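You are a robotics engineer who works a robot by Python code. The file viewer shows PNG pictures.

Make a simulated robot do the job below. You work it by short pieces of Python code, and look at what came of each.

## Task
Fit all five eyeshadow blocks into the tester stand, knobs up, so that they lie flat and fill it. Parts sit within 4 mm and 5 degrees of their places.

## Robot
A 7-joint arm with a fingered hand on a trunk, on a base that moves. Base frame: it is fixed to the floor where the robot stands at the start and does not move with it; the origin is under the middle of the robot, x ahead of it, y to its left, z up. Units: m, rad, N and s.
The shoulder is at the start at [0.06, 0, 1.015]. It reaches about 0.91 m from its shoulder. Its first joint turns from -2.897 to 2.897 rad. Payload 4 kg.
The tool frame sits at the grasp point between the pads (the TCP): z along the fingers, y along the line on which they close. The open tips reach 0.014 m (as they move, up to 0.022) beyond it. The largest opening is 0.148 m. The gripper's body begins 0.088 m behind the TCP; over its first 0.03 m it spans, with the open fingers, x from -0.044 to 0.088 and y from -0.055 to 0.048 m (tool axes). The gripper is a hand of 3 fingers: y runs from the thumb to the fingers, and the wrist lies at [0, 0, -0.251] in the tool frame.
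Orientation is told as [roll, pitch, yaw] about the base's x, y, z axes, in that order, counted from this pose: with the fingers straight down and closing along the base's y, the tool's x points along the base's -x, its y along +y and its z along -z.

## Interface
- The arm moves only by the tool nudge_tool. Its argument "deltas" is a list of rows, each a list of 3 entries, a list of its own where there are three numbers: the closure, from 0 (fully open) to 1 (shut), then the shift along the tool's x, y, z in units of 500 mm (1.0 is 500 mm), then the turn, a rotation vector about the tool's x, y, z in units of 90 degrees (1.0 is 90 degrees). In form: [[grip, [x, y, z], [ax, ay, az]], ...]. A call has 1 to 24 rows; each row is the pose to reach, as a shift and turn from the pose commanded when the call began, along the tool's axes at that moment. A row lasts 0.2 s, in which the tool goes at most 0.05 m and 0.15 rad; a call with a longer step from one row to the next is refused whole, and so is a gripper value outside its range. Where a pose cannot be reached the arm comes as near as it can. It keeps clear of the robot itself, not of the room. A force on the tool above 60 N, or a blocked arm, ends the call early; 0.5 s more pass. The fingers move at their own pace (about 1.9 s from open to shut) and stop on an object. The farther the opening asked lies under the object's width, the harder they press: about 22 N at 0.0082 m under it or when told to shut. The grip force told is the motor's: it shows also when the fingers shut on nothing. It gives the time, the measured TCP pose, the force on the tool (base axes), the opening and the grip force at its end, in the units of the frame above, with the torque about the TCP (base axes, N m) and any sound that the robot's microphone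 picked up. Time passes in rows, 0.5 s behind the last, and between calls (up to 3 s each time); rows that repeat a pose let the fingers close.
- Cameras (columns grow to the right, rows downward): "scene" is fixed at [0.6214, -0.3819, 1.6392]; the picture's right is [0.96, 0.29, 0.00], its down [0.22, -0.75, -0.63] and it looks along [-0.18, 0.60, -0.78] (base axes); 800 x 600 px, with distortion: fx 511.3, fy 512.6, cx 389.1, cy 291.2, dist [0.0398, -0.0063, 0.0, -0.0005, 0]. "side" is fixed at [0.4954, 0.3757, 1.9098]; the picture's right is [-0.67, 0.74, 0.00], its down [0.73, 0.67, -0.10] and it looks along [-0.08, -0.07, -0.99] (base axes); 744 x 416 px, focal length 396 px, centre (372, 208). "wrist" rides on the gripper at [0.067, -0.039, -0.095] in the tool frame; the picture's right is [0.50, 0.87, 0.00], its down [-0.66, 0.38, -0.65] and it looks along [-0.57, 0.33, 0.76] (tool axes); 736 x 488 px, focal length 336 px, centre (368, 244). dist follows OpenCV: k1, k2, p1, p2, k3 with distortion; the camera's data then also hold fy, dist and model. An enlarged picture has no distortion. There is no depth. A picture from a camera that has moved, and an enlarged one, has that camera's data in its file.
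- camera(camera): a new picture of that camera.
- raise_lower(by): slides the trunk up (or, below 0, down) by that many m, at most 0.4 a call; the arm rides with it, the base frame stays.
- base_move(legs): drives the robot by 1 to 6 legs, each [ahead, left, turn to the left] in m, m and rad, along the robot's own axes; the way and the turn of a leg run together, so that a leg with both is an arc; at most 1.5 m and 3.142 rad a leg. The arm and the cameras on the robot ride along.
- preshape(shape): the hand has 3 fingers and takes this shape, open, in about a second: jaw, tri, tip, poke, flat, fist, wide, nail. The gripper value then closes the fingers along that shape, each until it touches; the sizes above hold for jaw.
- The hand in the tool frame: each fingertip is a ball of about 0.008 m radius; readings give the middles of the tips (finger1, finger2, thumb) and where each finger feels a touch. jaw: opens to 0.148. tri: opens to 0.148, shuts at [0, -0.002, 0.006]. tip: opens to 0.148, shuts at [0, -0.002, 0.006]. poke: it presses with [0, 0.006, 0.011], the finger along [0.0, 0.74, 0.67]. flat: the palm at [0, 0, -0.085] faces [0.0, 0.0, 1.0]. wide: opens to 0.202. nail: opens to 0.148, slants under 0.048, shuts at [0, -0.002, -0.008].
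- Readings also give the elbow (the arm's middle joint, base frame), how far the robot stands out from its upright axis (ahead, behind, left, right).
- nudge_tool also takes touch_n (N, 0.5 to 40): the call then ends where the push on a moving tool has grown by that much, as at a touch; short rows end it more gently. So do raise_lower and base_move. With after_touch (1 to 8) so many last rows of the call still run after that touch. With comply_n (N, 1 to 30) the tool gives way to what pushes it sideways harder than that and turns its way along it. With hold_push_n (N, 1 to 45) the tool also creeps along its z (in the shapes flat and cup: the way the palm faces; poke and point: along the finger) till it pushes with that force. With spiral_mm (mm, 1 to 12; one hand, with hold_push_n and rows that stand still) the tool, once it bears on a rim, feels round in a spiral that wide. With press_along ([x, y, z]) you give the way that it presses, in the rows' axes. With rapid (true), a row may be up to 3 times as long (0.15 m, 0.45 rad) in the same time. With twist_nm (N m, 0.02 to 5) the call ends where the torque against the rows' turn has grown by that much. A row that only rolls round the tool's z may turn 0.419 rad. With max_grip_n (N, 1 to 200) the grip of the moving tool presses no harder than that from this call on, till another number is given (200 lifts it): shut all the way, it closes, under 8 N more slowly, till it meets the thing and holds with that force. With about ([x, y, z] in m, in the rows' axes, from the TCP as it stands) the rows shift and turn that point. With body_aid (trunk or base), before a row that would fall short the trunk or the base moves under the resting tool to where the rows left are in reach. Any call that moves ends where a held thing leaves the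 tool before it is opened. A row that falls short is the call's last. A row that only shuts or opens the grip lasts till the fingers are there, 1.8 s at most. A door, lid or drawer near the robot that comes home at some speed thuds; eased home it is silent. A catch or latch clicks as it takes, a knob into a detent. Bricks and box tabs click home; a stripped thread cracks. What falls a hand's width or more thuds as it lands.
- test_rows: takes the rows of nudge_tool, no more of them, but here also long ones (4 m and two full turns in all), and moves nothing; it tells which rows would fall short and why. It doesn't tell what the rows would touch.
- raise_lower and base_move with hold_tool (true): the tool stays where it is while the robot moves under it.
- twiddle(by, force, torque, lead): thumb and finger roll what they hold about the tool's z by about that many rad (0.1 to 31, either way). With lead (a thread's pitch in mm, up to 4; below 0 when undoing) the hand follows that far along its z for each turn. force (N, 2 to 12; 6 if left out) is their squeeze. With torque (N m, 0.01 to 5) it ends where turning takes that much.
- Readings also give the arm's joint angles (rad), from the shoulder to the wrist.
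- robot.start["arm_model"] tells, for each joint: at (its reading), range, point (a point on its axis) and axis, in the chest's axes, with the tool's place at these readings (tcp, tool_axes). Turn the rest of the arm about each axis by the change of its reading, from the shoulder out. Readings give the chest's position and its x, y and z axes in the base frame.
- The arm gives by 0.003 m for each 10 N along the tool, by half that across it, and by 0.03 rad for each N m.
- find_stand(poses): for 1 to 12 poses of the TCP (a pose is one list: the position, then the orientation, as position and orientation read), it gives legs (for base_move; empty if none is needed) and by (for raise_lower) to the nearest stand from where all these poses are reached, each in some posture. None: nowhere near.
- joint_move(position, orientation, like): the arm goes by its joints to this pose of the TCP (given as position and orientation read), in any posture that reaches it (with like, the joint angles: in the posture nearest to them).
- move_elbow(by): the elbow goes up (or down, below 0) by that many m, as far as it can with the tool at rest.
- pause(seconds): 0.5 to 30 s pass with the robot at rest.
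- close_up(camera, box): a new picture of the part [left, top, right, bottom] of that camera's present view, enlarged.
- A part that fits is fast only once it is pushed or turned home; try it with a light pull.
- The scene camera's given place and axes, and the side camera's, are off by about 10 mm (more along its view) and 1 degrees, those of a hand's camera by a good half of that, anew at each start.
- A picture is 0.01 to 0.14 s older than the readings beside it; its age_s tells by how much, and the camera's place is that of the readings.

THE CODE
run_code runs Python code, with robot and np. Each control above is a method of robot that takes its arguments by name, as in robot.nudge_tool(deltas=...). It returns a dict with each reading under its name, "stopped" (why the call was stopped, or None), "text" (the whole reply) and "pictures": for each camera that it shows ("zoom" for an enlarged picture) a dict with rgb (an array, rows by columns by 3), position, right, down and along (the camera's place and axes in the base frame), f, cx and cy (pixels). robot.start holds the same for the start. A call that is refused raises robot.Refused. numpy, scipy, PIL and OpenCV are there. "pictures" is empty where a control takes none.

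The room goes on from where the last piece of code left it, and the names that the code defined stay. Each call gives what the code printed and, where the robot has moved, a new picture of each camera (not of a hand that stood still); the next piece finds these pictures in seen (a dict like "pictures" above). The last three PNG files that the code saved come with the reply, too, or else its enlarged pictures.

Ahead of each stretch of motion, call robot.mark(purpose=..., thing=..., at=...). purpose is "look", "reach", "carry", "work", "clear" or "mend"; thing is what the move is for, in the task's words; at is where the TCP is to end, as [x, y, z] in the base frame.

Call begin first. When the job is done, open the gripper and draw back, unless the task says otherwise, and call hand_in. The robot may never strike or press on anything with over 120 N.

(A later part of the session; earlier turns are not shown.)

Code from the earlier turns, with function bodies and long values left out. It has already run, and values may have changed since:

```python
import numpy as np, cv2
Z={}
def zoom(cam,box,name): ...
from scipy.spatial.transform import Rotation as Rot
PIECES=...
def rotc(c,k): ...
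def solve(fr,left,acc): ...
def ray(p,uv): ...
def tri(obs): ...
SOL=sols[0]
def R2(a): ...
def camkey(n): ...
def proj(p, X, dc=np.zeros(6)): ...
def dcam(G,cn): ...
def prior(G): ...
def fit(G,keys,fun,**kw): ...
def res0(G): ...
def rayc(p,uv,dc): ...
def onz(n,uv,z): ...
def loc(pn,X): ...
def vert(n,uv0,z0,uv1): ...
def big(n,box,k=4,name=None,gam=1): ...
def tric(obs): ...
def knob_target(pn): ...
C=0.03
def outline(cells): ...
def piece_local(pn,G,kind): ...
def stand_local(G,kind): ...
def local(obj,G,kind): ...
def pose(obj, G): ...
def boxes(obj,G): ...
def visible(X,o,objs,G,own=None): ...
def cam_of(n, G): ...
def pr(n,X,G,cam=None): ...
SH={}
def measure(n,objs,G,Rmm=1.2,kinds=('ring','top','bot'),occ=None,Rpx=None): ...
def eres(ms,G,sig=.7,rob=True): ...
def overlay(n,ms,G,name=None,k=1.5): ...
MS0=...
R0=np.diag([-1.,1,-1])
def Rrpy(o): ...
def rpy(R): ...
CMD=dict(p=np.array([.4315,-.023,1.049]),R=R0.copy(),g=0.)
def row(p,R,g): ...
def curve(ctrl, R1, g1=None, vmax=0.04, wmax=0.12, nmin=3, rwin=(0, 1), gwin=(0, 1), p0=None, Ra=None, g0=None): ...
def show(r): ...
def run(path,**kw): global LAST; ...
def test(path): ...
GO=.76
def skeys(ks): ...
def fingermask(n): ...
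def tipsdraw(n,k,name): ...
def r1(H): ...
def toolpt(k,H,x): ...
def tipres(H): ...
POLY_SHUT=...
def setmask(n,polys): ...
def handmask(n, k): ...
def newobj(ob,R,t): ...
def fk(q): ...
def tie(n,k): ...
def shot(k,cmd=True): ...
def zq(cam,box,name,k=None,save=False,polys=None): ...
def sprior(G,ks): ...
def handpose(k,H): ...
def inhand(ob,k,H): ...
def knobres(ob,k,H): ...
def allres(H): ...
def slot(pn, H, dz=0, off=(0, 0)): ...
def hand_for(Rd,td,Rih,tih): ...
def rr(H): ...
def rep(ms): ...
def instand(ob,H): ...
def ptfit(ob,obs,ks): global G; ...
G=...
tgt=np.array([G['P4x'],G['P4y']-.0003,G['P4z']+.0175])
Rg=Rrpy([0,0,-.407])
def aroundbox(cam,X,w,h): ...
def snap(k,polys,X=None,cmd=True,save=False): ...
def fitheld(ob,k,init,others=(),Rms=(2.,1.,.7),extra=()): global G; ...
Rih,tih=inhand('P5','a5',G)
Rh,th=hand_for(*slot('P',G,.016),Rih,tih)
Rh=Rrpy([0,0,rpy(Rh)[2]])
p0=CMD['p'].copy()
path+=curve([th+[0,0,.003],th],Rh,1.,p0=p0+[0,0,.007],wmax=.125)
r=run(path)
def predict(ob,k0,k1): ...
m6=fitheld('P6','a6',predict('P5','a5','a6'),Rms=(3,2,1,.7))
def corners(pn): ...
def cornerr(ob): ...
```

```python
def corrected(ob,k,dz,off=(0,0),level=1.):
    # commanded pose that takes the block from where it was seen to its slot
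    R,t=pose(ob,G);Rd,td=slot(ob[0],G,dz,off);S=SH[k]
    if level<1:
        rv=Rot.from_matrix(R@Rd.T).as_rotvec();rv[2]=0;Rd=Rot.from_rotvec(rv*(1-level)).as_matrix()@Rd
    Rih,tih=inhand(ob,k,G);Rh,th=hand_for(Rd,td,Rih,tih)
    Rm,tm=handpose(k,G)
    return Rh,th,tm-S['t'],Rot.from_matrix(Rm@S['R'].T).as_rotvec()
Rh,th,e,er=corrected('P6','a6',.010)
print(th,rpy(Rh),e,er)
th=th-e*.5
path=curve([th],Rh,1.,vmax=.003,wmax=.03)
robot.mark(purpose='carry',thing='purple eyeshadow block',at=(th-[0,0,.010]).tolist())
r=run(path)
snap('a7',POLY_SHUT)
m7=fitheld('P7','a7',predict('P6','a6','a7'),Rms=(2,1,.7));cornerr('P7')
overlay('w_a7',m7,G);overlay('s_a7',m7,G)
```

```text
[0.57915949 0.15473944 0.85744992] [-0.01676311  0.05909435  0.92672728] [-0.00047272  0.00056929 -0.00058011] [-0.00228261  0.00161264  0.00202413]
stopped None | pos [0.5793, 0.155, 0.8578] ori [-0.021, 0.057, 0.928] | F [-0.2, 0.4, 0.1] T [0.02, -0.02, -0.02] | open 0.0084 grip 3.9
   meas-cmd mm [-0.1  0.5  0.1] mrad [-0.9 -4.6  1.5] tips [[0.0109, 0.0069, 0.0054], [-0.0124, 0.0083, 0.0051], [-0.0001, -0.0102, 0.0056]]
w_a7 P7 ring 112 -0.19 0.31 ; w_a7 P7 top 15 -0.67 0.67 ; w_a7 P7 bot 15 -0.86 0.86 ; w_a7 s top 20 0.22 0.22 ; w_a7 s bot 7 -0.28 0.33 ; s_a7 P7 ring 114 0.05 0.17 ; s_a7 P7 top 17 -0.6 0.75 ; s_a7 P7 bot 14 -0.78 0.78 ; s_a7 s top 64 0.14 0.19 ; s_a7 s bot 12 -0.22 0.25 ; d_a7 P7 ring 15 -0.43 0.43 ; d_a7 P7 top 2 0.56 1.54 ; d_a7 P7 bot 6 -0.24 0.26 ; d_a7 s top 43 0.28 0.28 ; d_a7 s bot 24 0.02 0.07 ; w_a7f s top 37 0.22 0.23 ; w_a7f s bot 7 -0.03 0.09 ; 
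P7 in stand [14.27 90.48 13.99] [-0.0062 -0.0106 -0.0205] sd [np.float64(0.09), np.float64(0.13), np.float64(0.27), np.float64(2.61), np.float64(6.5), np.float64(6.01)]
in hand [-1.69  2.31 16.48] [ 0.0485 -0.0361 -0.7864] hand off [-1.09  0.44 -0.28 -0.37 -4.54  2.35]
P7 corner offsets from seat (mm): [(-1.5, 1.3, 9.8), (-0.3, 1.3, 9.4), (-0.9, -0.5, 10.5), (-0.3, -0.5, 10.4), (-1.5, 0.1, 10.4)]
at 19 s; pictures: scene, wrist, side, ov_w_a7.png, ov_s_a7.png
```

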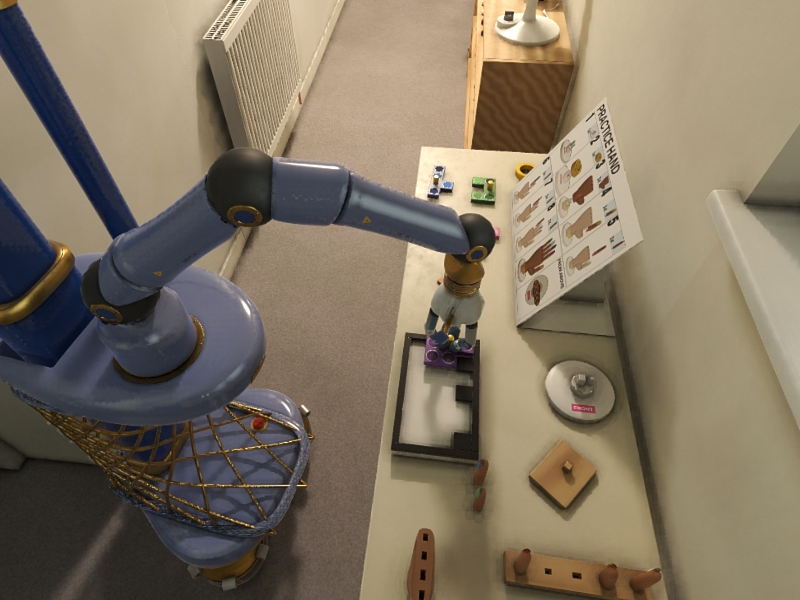

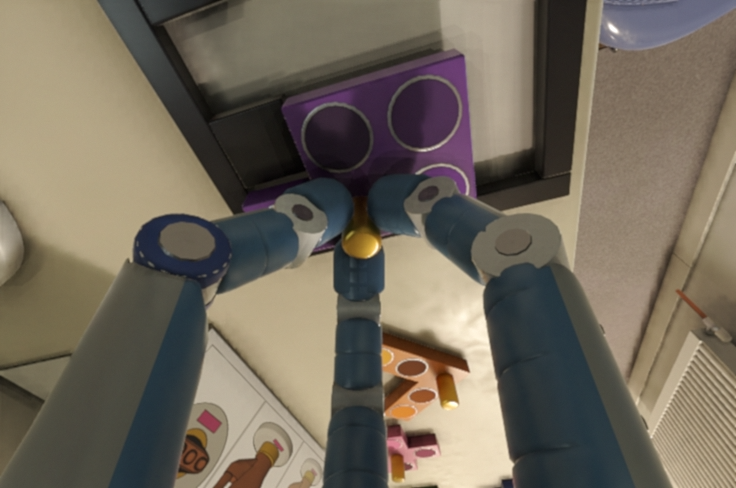

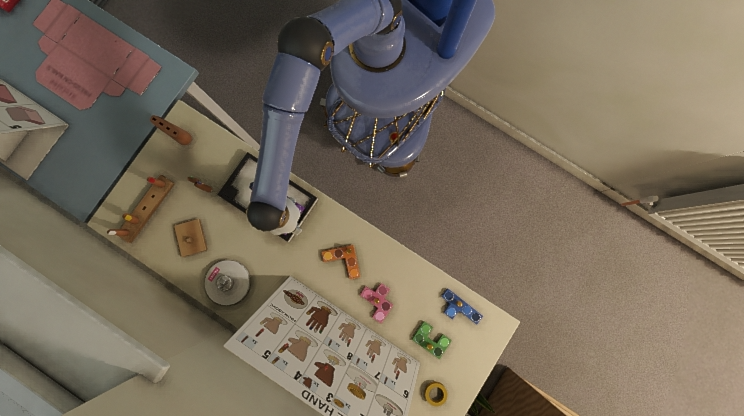

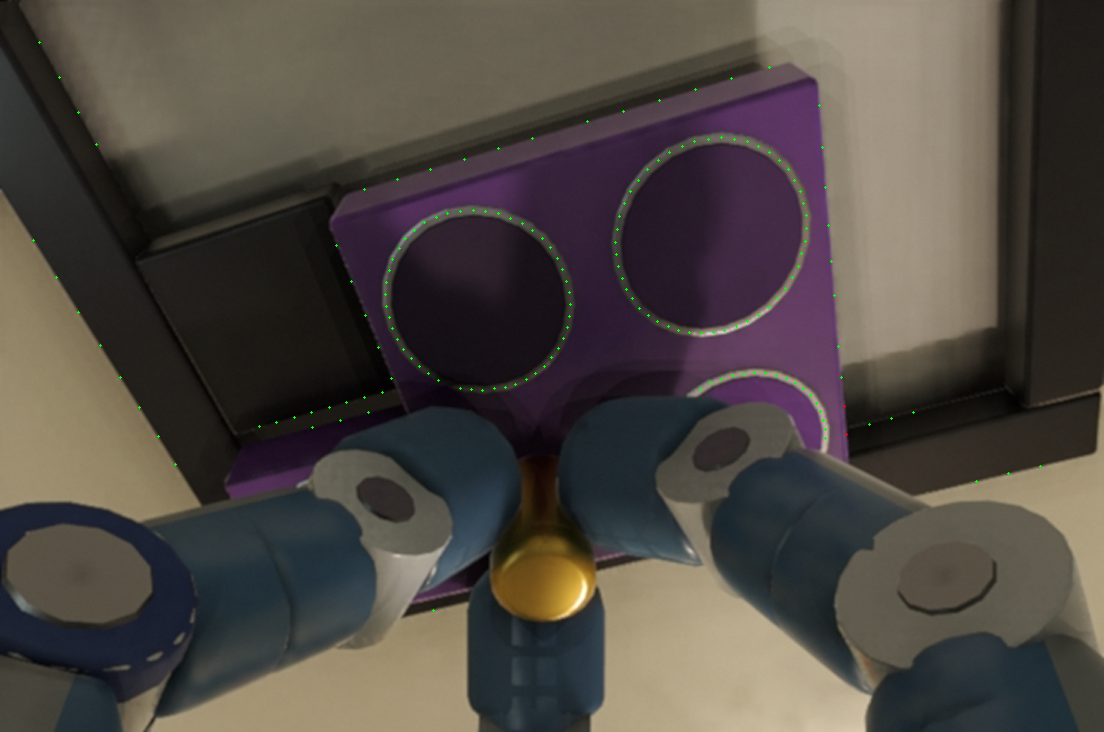

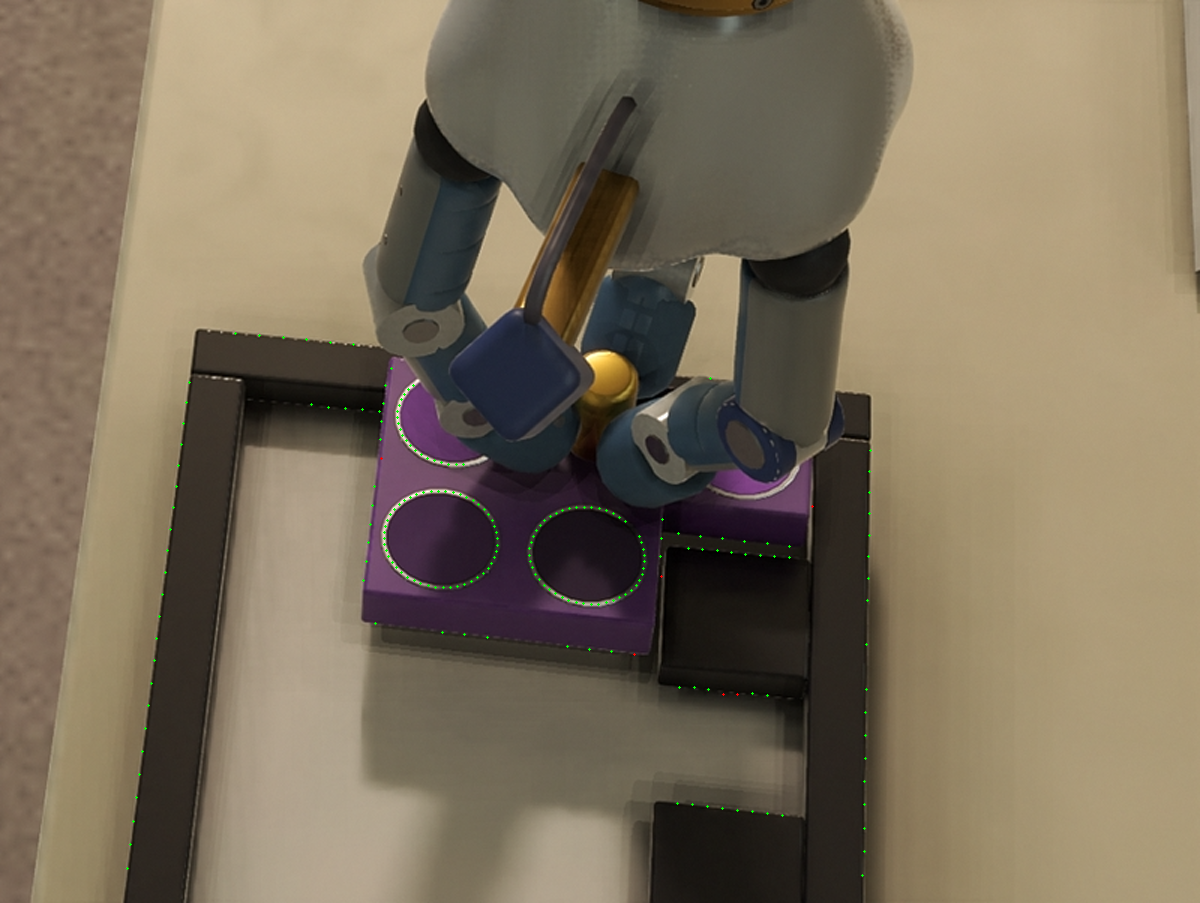

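```python
def insert_path(ob,k,steps,yawgain=1.,efac=.7,level=1.):
    path=[]
    for dz,off in steps:
        Rh,th,e,er=corrected(ob,k,dz,off,level)
        S=SH[k];dy=Rot.from_matrix(Rh@S['R'].T).as_rotvec()[2]
        Rh=Rot.from_rotvec([-er[0]*efac,-er[1]*efac,-dy*(1-yawgain)]).as_matrix()@Rh
        path.append((th-e*efac,Rh,1.))
    return path
path=insert_path('P7','a7',[(.010,(-.0002,0)),(.009,(-.0002,0)),(.0075,(-.0002,0)),(.0055,(-.0002,0)),(.003,(0,0)),(.001,(.0004,.0003)),(-.0005,(.0006,.0004))],yawgain=.8)
print(((np.array([q[0] for q in path])-CMD['p'])*1000).round(1),rpy(path[0][1]))
robot.mark(purpose='carry',thing='purple eyeshadow block',at=path[-1][0].tolist())
r=run(path,touch_n=6)
snap('a8',POLY_SHUT)
m8=fitheld('P8','a8',predict('P7','a7','a8'),Rms=(2.5,1.5,.7));cornerr('P8')
overlay('w_a8',m8,G);overlay('s_a8',m8,G)
```

```text
[[  0.5  -0.3  -0.1]
 [  0.5  -0.3  -1.1]
 [  0.5  -0.3  -2.6]
 [  0.5  -0.3  -4.6]
 [  0.7  -0.3  -7.1]
 [  1.    0.1  -9.1]
 [  1.2   0.2 -10.6]] [-0.00601787  0.06140626  0.94563804]
stopped None | pos [0.5808, 0.1546, 0.8474] ori [-0.006, 0.063, 0.95] | F [0.4, -0.6, 0.3] T [0.01, 0.0, 0.0] | open 0.0085 grip 4.5
   meas-cmd mm [ 0.2 -0.1  0.3] mrad [-1.3  0.9  4.4] tips [[0.0109, 0.0069, 0.0054], [-0.0124, 0.0083, 0.0051], [-0.0001, -0.0102, 0.0056]]
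w_a8 P8 ring 112 -0.11 0.26 ; w_a8 P8 top 15 -0.23 0.23 ; w_a8 P8 bot 12 -0.33 0.4 ; w_a8 s top 14 -0.15 0.28 ; w_a8 s bot 7 -0.1 0.1 ; s_a8 P8 ring 116 0.05 0.15 ; s_a8 P8 top 7 -0.23 0.24 ; s_a8 P8 bot 4 -0.92 0.92 ; s_a8 s top 59 0.02 0.1 ; s_a8 s bot 12 -0.18 0.3 ; d_a8 P8 ring 19 -0.27 0.41 ; d_a8 P8 top 1 -0.37 0.37 ; d_a8 s top 40 0.3 0.3 ; d_a8 s bot 21 0.06 0.06 ; w_a8f s top 31 0.02 0.14 ; w_a8f s bot 7 0.11 0.11 ; 
P8 in stand [15.54 90.44  3.48] [ 0.005  -0.0015 -0.0002] sd [np.float64(0.09), np.float64(0.14), np.float64(0.28), np.float64(2.69), np.float64(7.06), np.float64(6.27)]
in hand [-1.72  2.28 16.3 ] [ 0.0533 -0.0425 -0.7856] hand off [-0.8   0.33 -0.4  -0.89  1.65  3.35]
P8 corner offsets from seat (mm): [(0.5, 0.5, -0.8), (0.6, 0.5, -0.5), (0.6, 0.5, -0.5), (0.6, 0.5, -0.4), (0.5, 0.5, -0.7)]
at 21 s; pictures: scene, wrist, side, ov_w_a8.png, ov_s_a8.png
```

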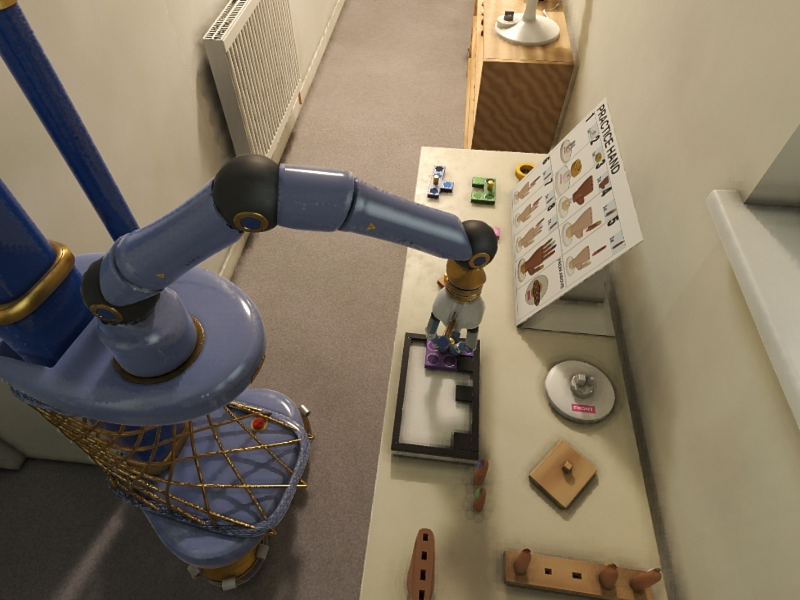

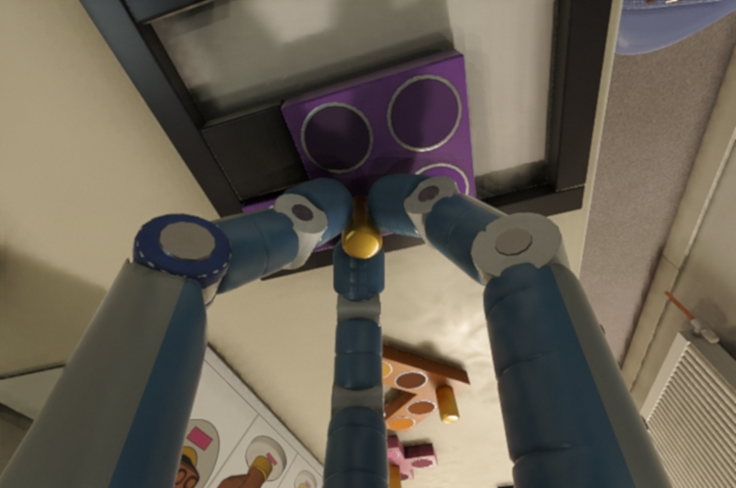

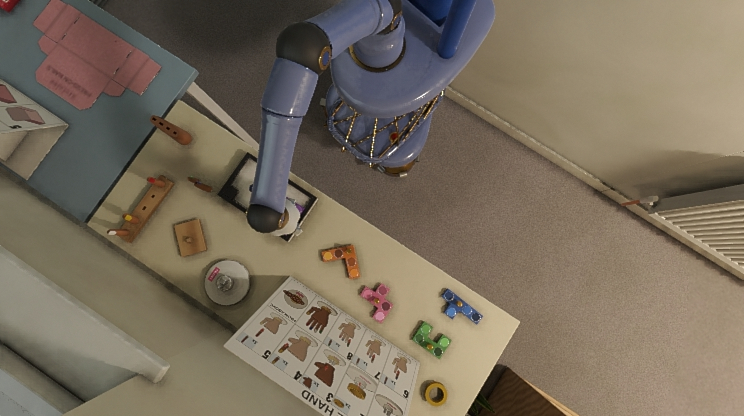

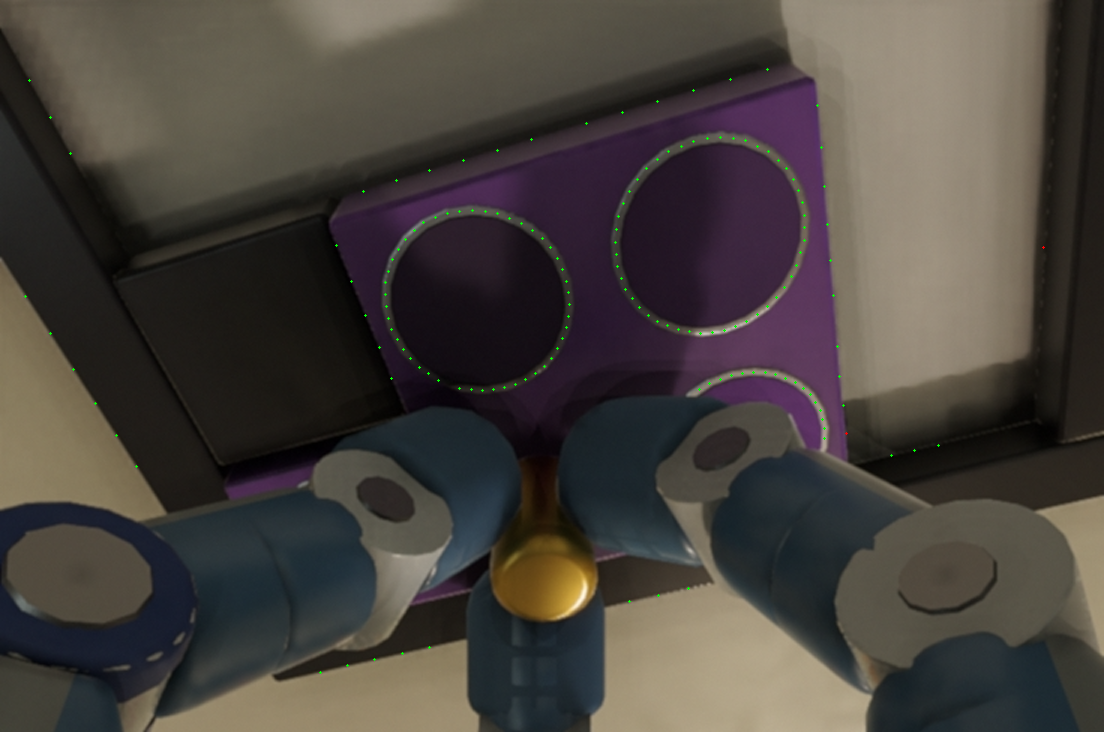

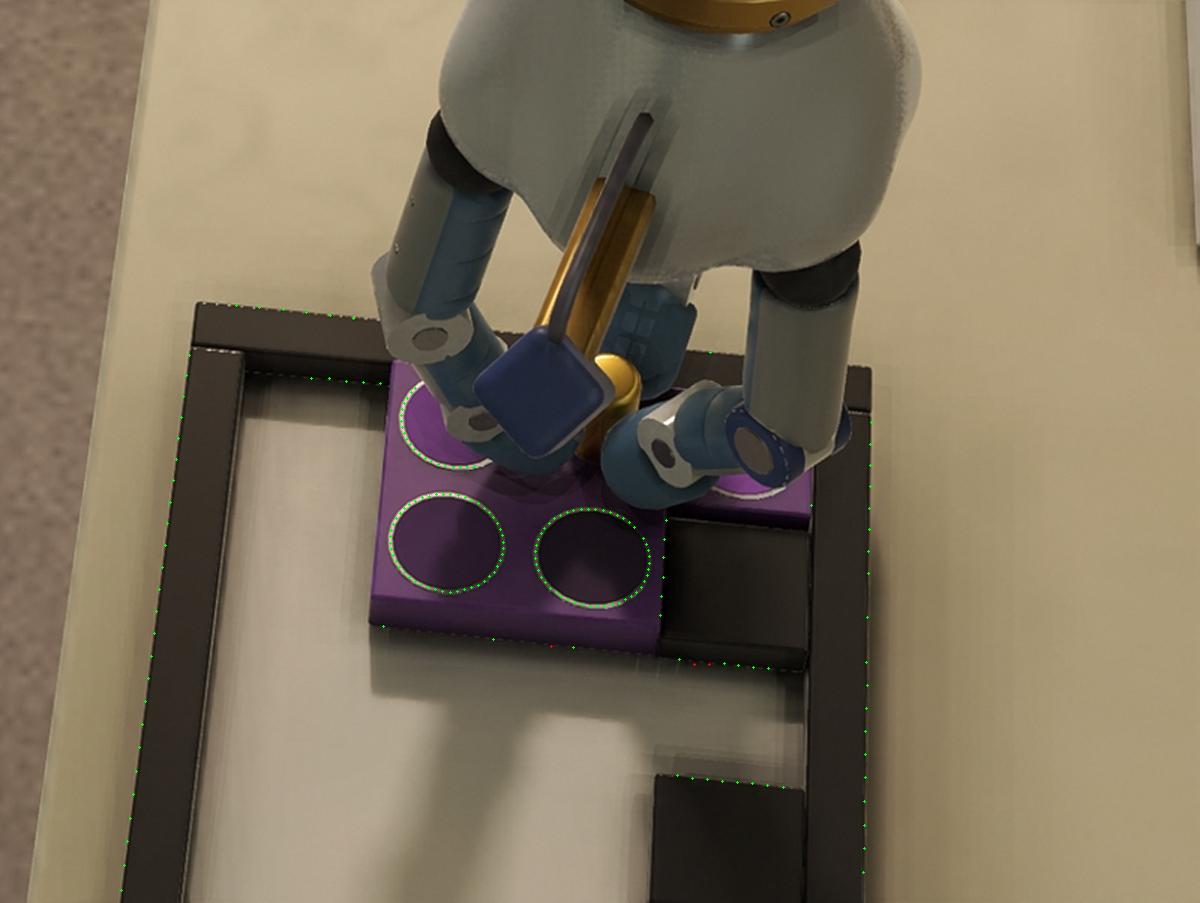

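```python
def release(name,up=.03):
    p0=CMD['p'].copy();R=CMD['R']
    path=[(p0,R,.80)]+curve([p0+[0,0,up]],R,GO,vmax=.016,g0=.80)
    robot.mark(purpose='clear',thing=name,at=path[-1][0].tolist())
    return run(path)
release('purple eyeshadow block')
HG=.0175
tgt=np.array([G['Vx'],G['Vy'],G['zb']+HG]);p0=CMD['p'].copy();Rg=Rrpy([0,0,-.3])
path=curve([p0+[-.015,.06,.02],tgt+[0,0,.075],tgt+[0,0,.04],tgt],Rg,GO,vmax=.03,wmax=.135,rwin=(0,.85))
print(len(path));print(np.array([q[0] for q in path]).round(3));test(path)
robot.mark(purpose='reach',thing='orange eyeshadow block',at=tgt.tolist())
path+=[(tgt,Rg,g) for g in (GO,1.,1.,1.)]
r=run(path,max_grip_n=10);print(r['text'])
snap('b1',POLY_SHUT,save=True)
zq('scene',[385,315,505,405],'s_b1p','b1')
```

```text
stopped None | pos [0.5795, 0.154, 0.877] ori [-0.006, 0.062, 0.947] | F [0.8, 0.0, -0.8] T [-0.02, -0.02, 0.0] | open 0.0345 grip 0.0
   meas-cmd mm [-1.1 -0.7 -0.1] mrad [-0.5  0.4  1.4] tips [[0.0219, 0.0137, 0.0061], [-0.0219, 0.0132, 0.0056], [0.0004, -0.0256, 0.0062]]
14
[[0.58  0.157 0.878]
 [0.578 0.165 0.88 ]
 [0.575 0.178 0.883]
 [0.57  0.196 0.887]
 [0.565 0.217 0.89 ]
 [0.559 0.239 0.892]
 [0.553 0.262 0.892]
 [0.548 0.283 0.889]
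 [0.542 0.305 0.883]
 [0.538 0.323 0.871]
 [0.536 0.331 0.854]
 [0.535 0.332 0.84 ]
 [0.535 0.333 0.832]
 [0.535 0.333 0.83 ]]
every row is in reach
fingertips at the last pose, as now bent (base frame): [[0.518, 0.351, 0.824], [0.56, 0.338, 0.824], [0.527, 0.308, 0.824]]
stopped None | pos [0.5356, 0.3335, 0.8312] ori [-0.001, -0.003, -0.3] | F [-0.1, -0.6, 0.3] T [-0.04, -0.01, 0.04] | open 0.006 grip 7.2
   meas-cmd mm [0.4 1.  1.6] mrad [-1.8 -2.6 -0. ] tips [[0.0108, 0.0067, 0.0063], [-0.0133, 0.0084, 0.006], [0.0005, -0.0096, 0.0064]]
clock: 28.1
position: [0.5356, 0.3335, 0.8312]
orientation: [-0.001, -0.003, -0.3]
contact_force: [-0.1, -0.6, 0.3]
mean force: [-0.1, 0.04, 0.09]
torque: [-0.04, -0.01, 0.04]
opening: 0.006
grasp_force: 7.2
shape: jaw
fingertips: [[0.0108, 0.0067, 0.0063], [-0.0133, 0.0084, 0.006], [0.0005, -0.0096, 0.0064]]
touch: [[0.0063, 0.0065, 0.006], [-0.0071, 0.0055, 0.0061], [-0.0012, -0.003, 0.0062]]
joint angles: [-0.599, 0.86, 0.024, 1.218, -0.024, 1.059, -0.646]
elbow: [0.2878, 0.1569, 1.2078]
joints allow a turn about the tool's z of: [4.189, -2.793]
trunk travel left (down, up): [-0.45, 0.14]
robot x, y, heading: [0.0017, 0.0011, 0.001]
stands out: [0.593, 0.285, 0.387, 0.261]
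chest position: [0.0005, 0.0009, 1.0143]
chest axes: [[1.0, 0.0, -0.0001], [0.0, 1.0, -0.0002], [0.0001, 0.0002, 1.0]]
at 28 s; pictures: scene, wrist, side, w_b1.png, s_b1.png, d_b1.png
```

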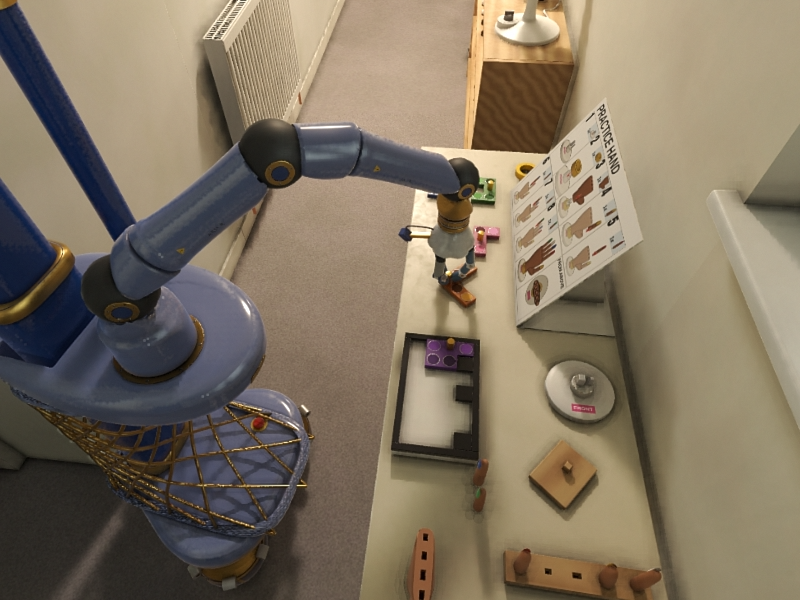

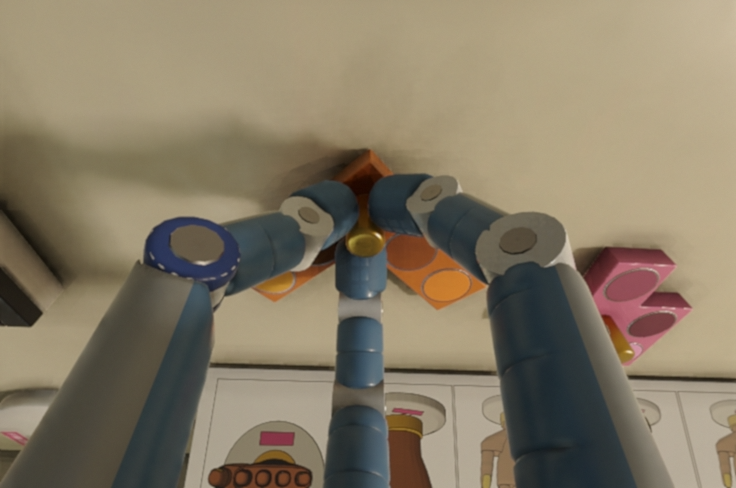

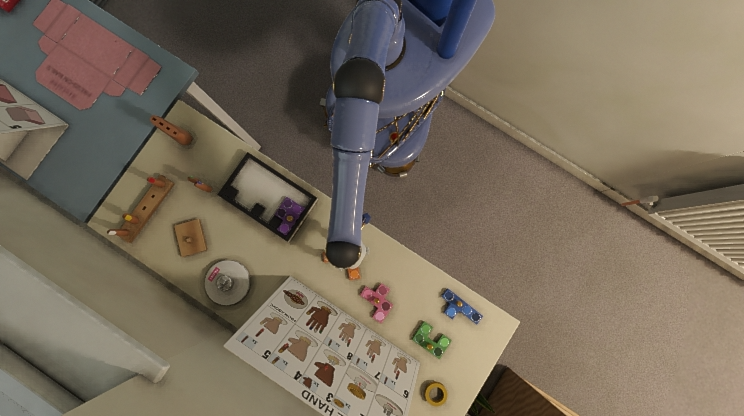

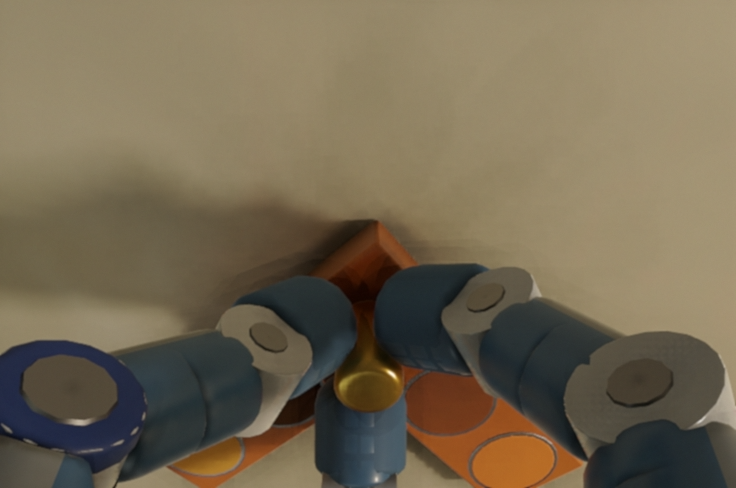

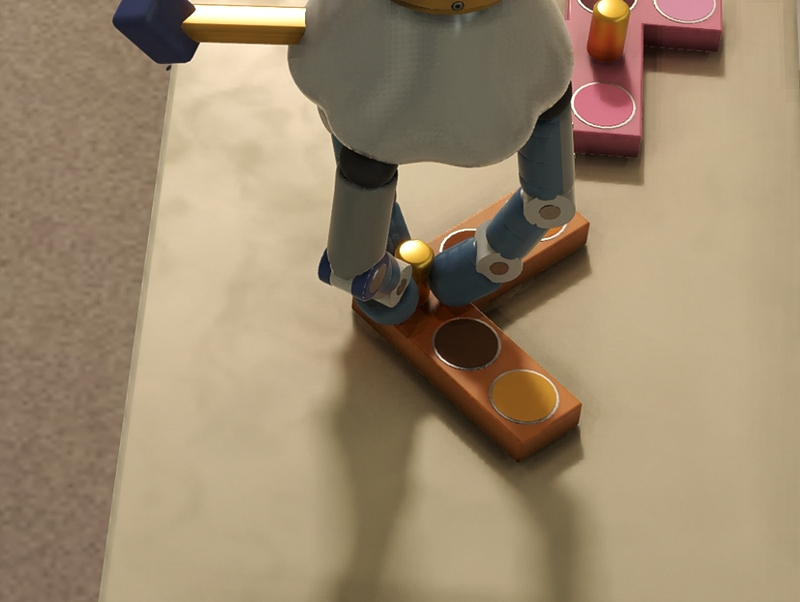

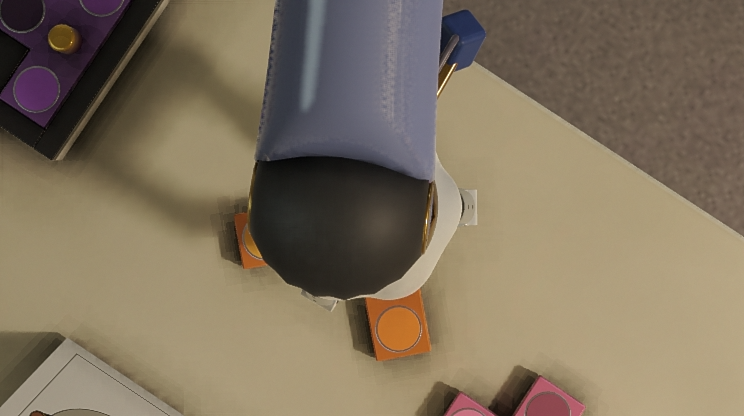

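```python
for old,new,f,cx,cy in [('s_b1','s_o1',3418.4,-106.1,1006.7),('d_b1','d_o1',1870.7,419.3,-141.8)]:
    Z[new]={k:v for k,v in Z[old].items() if k not in('mask','rgb')};Z[new].update(f=f,cx=cx,cy=cy)
    for m in MS0:
        if m['n']==old:m['n']=new
def fitseated(ob,init,names,others=(),Rms=(1.5,.8)):
    global G
    ks=newobj(ob,*init)
    for Rm in Rms:
        ms=sum([measure(n,[ob],G,Rmm=Rm,occ=['s']+list(others)) for n in names],[])
        G,sd,s=fit(G,ks,lambda H:eres(ms,H),max_nfev=20)
    R,t=instand(ob,G);print(ob,'in stand',(t*1000).round(2),Rot.from_matrix(R).as_euler('xyz').round(4),'sd',[float(round(sd[q]*1000,2)) for q in ks]);cornerr(ob)
    return ms
zq('side',[220,165,344,250],'d_b1p','b1')
fitseated('Ps',pose('P8',G),['s_b1p','d_b1p'])
def snap(k,polys,X=None,cmd=True,save=False,wbox=[160,25,570,320]):
    shot(k,cmd);X=SH[k]['t']-[0,0,.02] if X is None else X
    p=robot.camera(camera='wrist')['pictures']['wrist'];Z['w_%sf'%k]=p;tie('w_%sf'%k,k);setmask('w_%sf'%k,polys)
    zq('wrist',wbox,'w_'+k,k,save,polys)
    zq('scene',aroundbox('scene',X,132,100),'s_'+k,k,save)
    zq('side',aroundbox('side',X,124,80),'d_'+k,k,save)
mb1=fitheld('V1','b1',pose('V',G),Rms=(2.5,1.5,.7))
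p0=CMD['p'].copy();R=CMD['R']
xy,_=knob_target('V')
robot.mark(purpose='carry',thing='orange eyeshadow block',at=[float(xy[0]),float(xy[1]),.848])
r=run([(p0+[0,0,z],R,1.) for z in (.003,.009,.016,.022,.025)])
snap('v2',POLY_SHUT,save=True,wbox=[200,130,530,350]);print(r['text'])
```

```text
Ps in stand [15.66 90.41  3.17] [0.003  0.0007 0.0006] sd [0.05, 0.06, 0.12, 1.72, 3.9, 3.67]
Ps corner offsets from seat (mm): [(0.7, 0.4, -0.9), (0.6, 0.4, -0.8), (0.7, 0.5, -0.9), (0.6, 0.5, -0.8), (0.7, 0.5, -1.0)]
w_b1 V1 ring 70 -0.27 0.28 ; w_b1 V1 top 16 0.05 0.27 ; w_b1 V1 bot 7 0.55 0.55 ; s_b1 V1 ring 96 0.01 0.14 ; s_b1 V1 top 16 -0.04 0.51 ; s_b1 V1 bot 23 0.19 0.35 ; d_b1 V1 ring 41 -0.22 0.23 ; d_b1 V1 top 19 0.35 0.35 ; d_b1 s top 15 -2.64 2.64 ; d_b1 s bot 25 -0.01 0.12 ; w_b1f s bot 3 -0.88 0.88 ; 
V1 in stand [  3.38 274.27 -14.56] [-0.0016  0.002  -0.8045] sd [np.float64(0.08), np.float64(0.19), np.float64(0.33), np.float64(2.4), np.float64(4.3), np.float64(7.3)]
in hand [-0.62  3.9  18.02] [-0.0013  0.0051 -0.3392] hand off [-0.74  0.15  0.76 -2.08 -2.22 -0.43]
stopped None | pos [0.5365, 0.3314, 0.8545] ori [-0.001, -0.003, -0.3] | F [0.3, -0.5, -1.2] T [0.01, 0.0, -0.04] | open 0.0055 grip 6.7
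   meas-cmd mm [ 1.3 -1.1 -0.1] mrad [-1.8 -2.6 -0. ] tips [[0.0108, 0.0067, 0.0063], [-0.0126, 0.0072, 0.0074], [0.0005, -0.0096, 0.0064]]
clock: 29.4
position: [0.5365, 0.3314, 0.8545]
orientation: [-0.001, -0.003, -0.3]
contact_force: [0.3, -0.5, -1.2]
torque: [0.01, 0.0, -0.04]
opening: 0.0055
grasp_force: 6.7
shape: jaw
fingertips: [[0.0108, 0.0067, 0.0063], [-0.0126, 0.0072, 0.0074], [0.0005, -0.0096, 0.0064]]
touch: [[0.006, 0.0057, 0.0065], [-0.0084, 0.0058, 0.0057], [-0.0012, -0.0032, 0.0056]]
joint angles: [-0.595, 0.831, 0.026, 1.197, -0.024, 1.112, -0.646]
elbow: [0.2841, 0.1561, 1.2158]
joints allow a turn about the tool's z of: [4.189, -2.618]
trunk travel left (down, up): [-0.45, 0.14]
robot x, y, heading: [0.0017, 0.0011, 0.001]
stands out: [0.593, 0.285, 0.385, 0.261]
chest position: [0.0005, 0.0008, 1.0143]
chest axes: [[1.0, 0.0, -0.0001], [0.0, 1.0, -0.0001], [0.0001, 0.0001, 1.0]]
at 29 s; pictures: scene, wrist, side, w_v2.png, s_v2.png, d_v2.png
```

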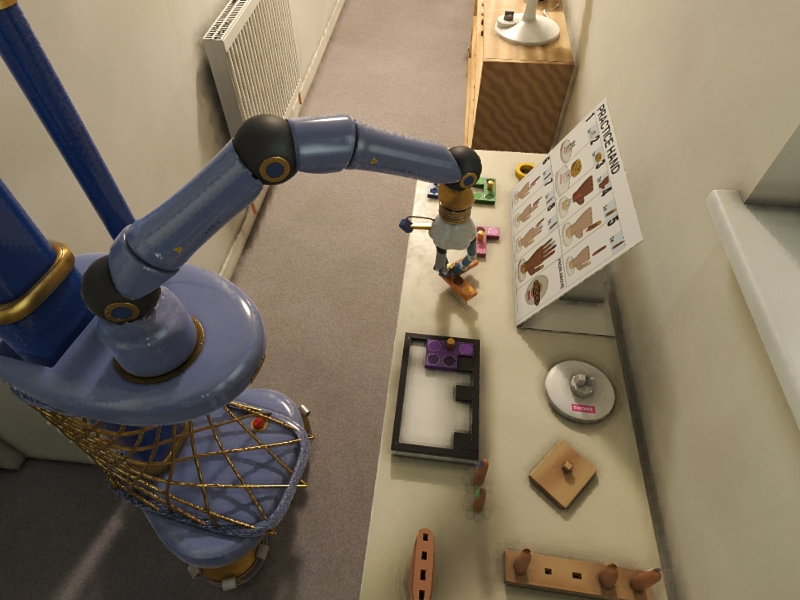

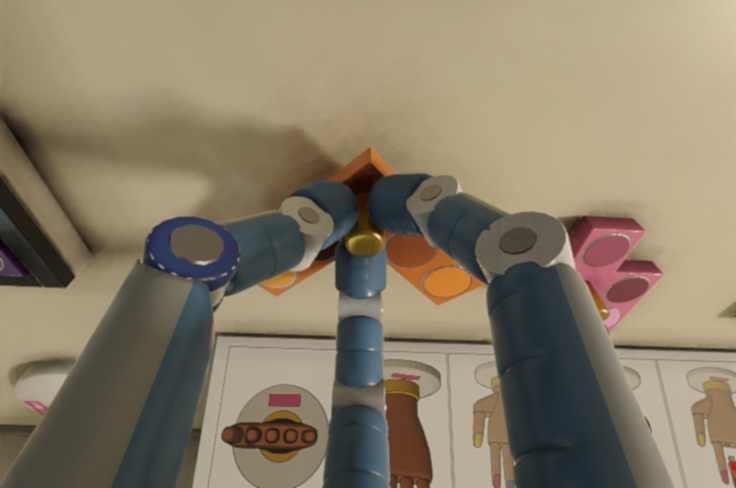

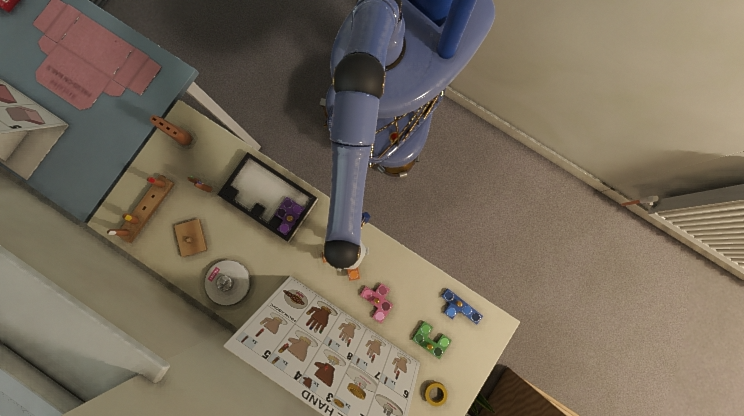

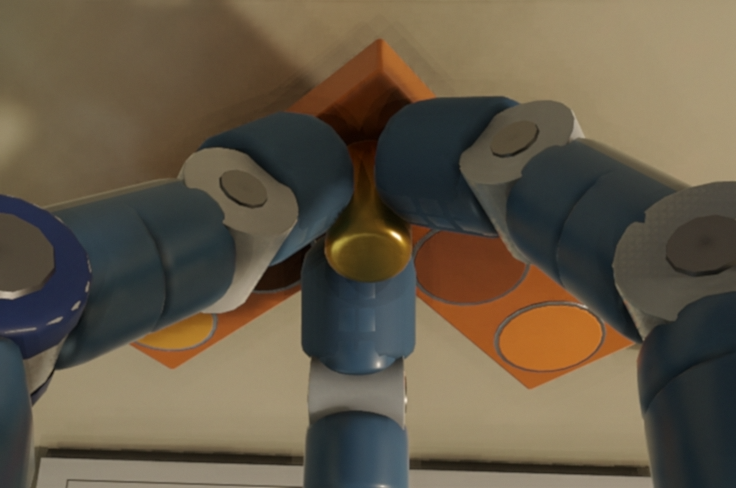

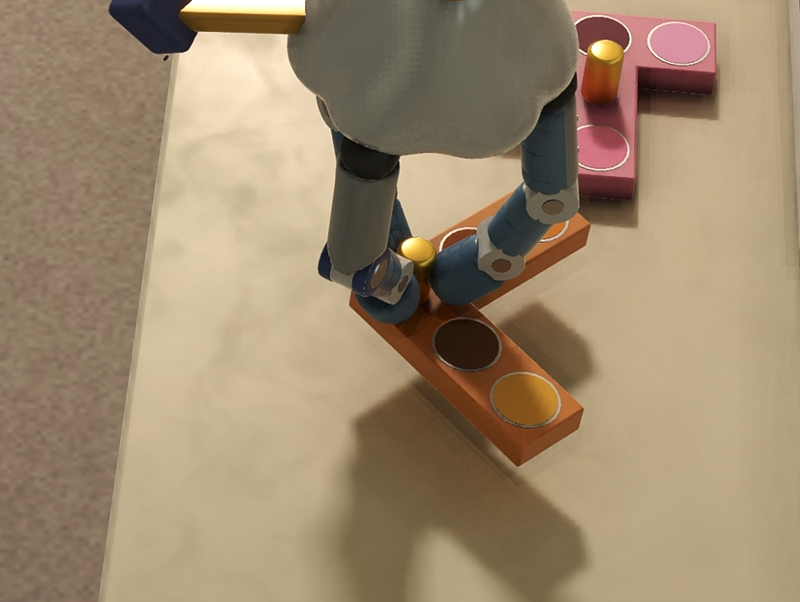

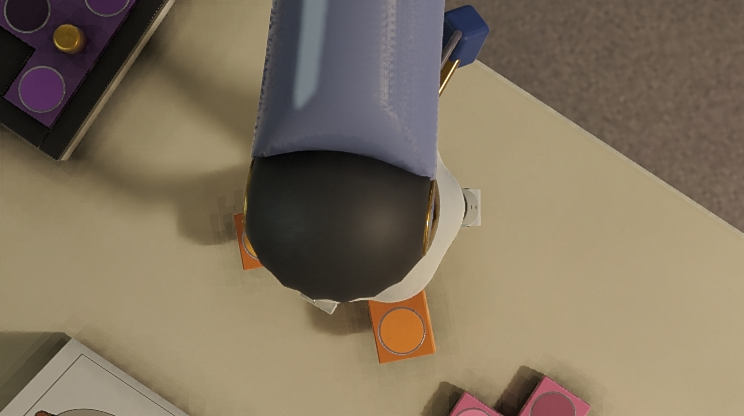

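```python
def slot(pn,H,dz=0,off=(0,0)):
    o,k=SOL[pn];Rs,ts=pose('s',H)
    t=ts+Rs@np.array([(o[0]-1.5)*C+off[0],(o[1]-3)*C+off[1],.0032+dz])
    return Rs@Rot.from_rotvec([0,0,k*np.pi/2]).as_matrix(),t
mv2=fitheld('V2','v2',predict('V1','b1','v2'),others=['Ps'],Rms=(3,2,1,.7))
Rh,th,e,er=corrected('V2','v2',.015,(.001,.001))
print(th,rpy(Rh))
p0=CMD['p'].copy()
path=curve([p0+[0,-.01,.06],[.535,.20,.935],[th[0],th[1]+.09,.925],th+[0,0,.04],th],Rh,1.,vmax=.028,rwin=(.1,.85))
print(len(path));print(np.array([q[0] for q in path]).round(3))
def clearance(path,ob,k,others):
    # lowest gap between the held block's underside and the knobs or tops that it passes over
    Rih,tih=inhand(ob,k,G);L=np.array([[c[0]*C+a,c[1]*C+b,-.0114] for c in PIECES[ob[0]] for a in(-.0145,0,.0145) for b in(-.0145,0,.0145)]);out=[]
    for p,R,g in path:
        X=(L@Rih.T+tih)@R.T+p;m=9
        for o in others:
            t=pose(o,G)[1];near=np.linalg.norm(X[:,:2]-t[:2],axis=1)<.02
            if near.any():m=min(m,X[near,2].min()-t[2]-.023)
        out.append((round(float(X[:,2].min()),3),round(float(m),3)))
    print(out)
clearance(path,'V2','v2',['Ps','F']);test(path)
r=run(path)
snap('v3',POLY_SHUT,wbox=[140,60,570,350])
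mv3=fitheld('V3','v3',predict('V2','v2','v3'),others=['Ps'],Rms=(3,2,1,.7));cornerr('V3')
overlay('w_v3',mv3,G);overlay('s_v3',mv3,G);overlay('d_v3',mv3,G)
```

```text
w_v2 V2 ring 73 -0.36 0.4 ; w_v2 V2 top 25 -0.12 0.14 ; w_v2 V2 bot 8 0.63 0.63 ; s_v2 V2 ring 97 -0.11 0.12 ; s_v2 V2 top 15 -0.53 0.75 ; s_v2 V2 bot 34 0.17 0.37 ; d_v2 V2 ring 37 -0.11 0.23 ; d_v2 V2 top 20 0.34 0.34 ; d_v2 s top 4 0.41 0.41 ; d_v2 s bot 18 -0.06 0.12 ; d_v2 Ps ring 83 -0.11 0.11 ; d_v2 Ps top 15 -0.23 0.23 ; w_v2f s top 4 -0.48 0.48 ; w_v2f s bot 3 -1.5 1.5 ; w_v2f Ps top 2 -1.58 1.58 ; 
V2 in stand [  3.24 273.74   9.71] [-0.0287  0.0433 -0.8003] sd [np.float64(0.08), np.float64(0.2), np.float64(0.31), np.float64(2.23), np.float64(3.39), np.float64(5.88)]
in hand [ 0.24  3.63 17.77] [-0.029   0.046  -0.3354] hand off [ 0.1  -0.4  -0.22 -1.38 -2.35 -0.17]
[ 0.55036153 -0.03364236  0.86279504] [ 0.01224249 -0.05297237  0.49917166]
21
[[ 0.535  0.332  0.857]
 [ 0.535  0.33   0.863]
 [ 0.535  0.325  0.873]
 [ 0.535  0.314  0.884]
 [ 0.536  0.297  0.894]
 [ 0.536  0.275  0.903]
 [ 0.537  0.248  0.91 ]
 [ 0.538  0.221  0.915]
 [ 0.54   0.193  0.918]
 [ 0.541  0.165  0.919]
 [ 0.543  0.137  0.919]
 [ 0.544  0.11   0.918]
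 [ 0.546  0.082  0.915]
 [ 0.547  0.055  0.911]
 [ 0.548  0.028  0.905]
 [ 0.549  0.005  0.898]
 [ 0.55  -0.013  0.89 ]
 [ 0.55  -0.026  0.88 ]
 [ 0.55  -0.032  0.871]
 [ 0.55  -0.034  0.865]
 [ 0.55  -0.034  0.863]]
[(0.824, 9.0), (0.83, 9.0), (0.84, 9.0), (0.851, 9.0), (0.861, 9.0), (0.871, 9.0), (0.878, 9.0), (0.883, 9.0), (0.886, 0.034), (0.888, 0.035), (0.888, 0.036), (0.887, 0.035), (0.885, 0.033), (0.881, 9.0), (0.876, 9.0), (0.869, 9.0), (0.861, 9.0), (0.851, 9.0), (0.842, 9.0), (0.836, 9.0), (0.834, 9.0)]
every row is in reach
fingertips at the last pose, as now bent (base frame): [[0.537, -0.033, 0.857], [0.558, -0.02, 0.857], [0.555, -0.041, 0.857]]
stopped None | pos [0.5492, -0.0334, 0.8633] ori [0.013, -0.048, 0.497] | F [-0.1, -0.3, -0.8] T [-0.05, -0.03, 0.01] | open 0.0069 grip 7.0
   meas-cmd mm [-1.2  0.2  0.5] mrad [-1.7  4.7 -2.1] tips [[0.0108, 0.0067, 0.0063], [-0.0118, 0.007, 0.0056], [0.0005, -0.0096, 0.0064]]
w_v3 V3 ring 85 -0.18 0.28 ; w_v3 V3 top 24 0.15 0.28 ; w_v3 V3 bot 8 -0.05 0.05 ; w_v3 s top 24 -0.31 0.35 ; w_v3 s bot 35 -0.07 0.12 ; w_v3 Ps ring 22 -0.13 0.15 ; w_v3 Ps bot 17 0.21 0.21 ; s_v3 V3 ring 80 -0.34 0.36 ; s_v3 V3 top 17 1.19 1.23 ; s_v3 V3 bot 12 -0.2 0.2 ; s_v3 s top 34 0.43 0.43 ; s_v3 s bot 32 -0.64 0.64 ; d_v3 V3 ring 127 -0.12 0.44 ; d_v3 V3 top 26 0.32 0.46 ; d_v3 V3 bot 13 0.29 0.29 ; d_v3 s top 56 -0.06 0.15 ; d_v3 s bot 9 -0.02 0.05 ; d_v3 Ps ring 16 -0.26 0.26 ; d_v3 Ps top 3 0.27 0.27 ; w_v3f s top 39 0.05 0.09 ; w_v3f s bot 40 0.03 0.14 ; w_v3f Ps ring 113 -0.11 0.16 ; w_v3f Ps top 11 -0.57 0.57 ; w_v3f Ps bot 17 -0.11 0.22 ; 
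V3 in stand [-44.59 -88.75  17.99] [ 0.0168  0.0124 -0.0313] sd [np.float64(0.06), np.float64(0.09), np.float64(0.26), np.float64(1.83), np.float64(4.91), np.float64(4.13)]
in hand [ 0.1   3.46 17.93] [-0.0134  0.0523 -0.3641] hand off [-0.75  0.24 -0.05 -0.78  5.2  -2.89]
V3 corner offsets from seat (mm): [(-0.2, 1.9, 14.7), (-0.2, -0.9, 13.6), (0.7, -0.9, 14.1), (2.6, 1.9, 16.2), (2.6, 0.9, 15.9)]
at 34 s; pictures: scene, wrist, side, ov_w_v3.png, ov_s_v3.png, ov_d_v3.png
```

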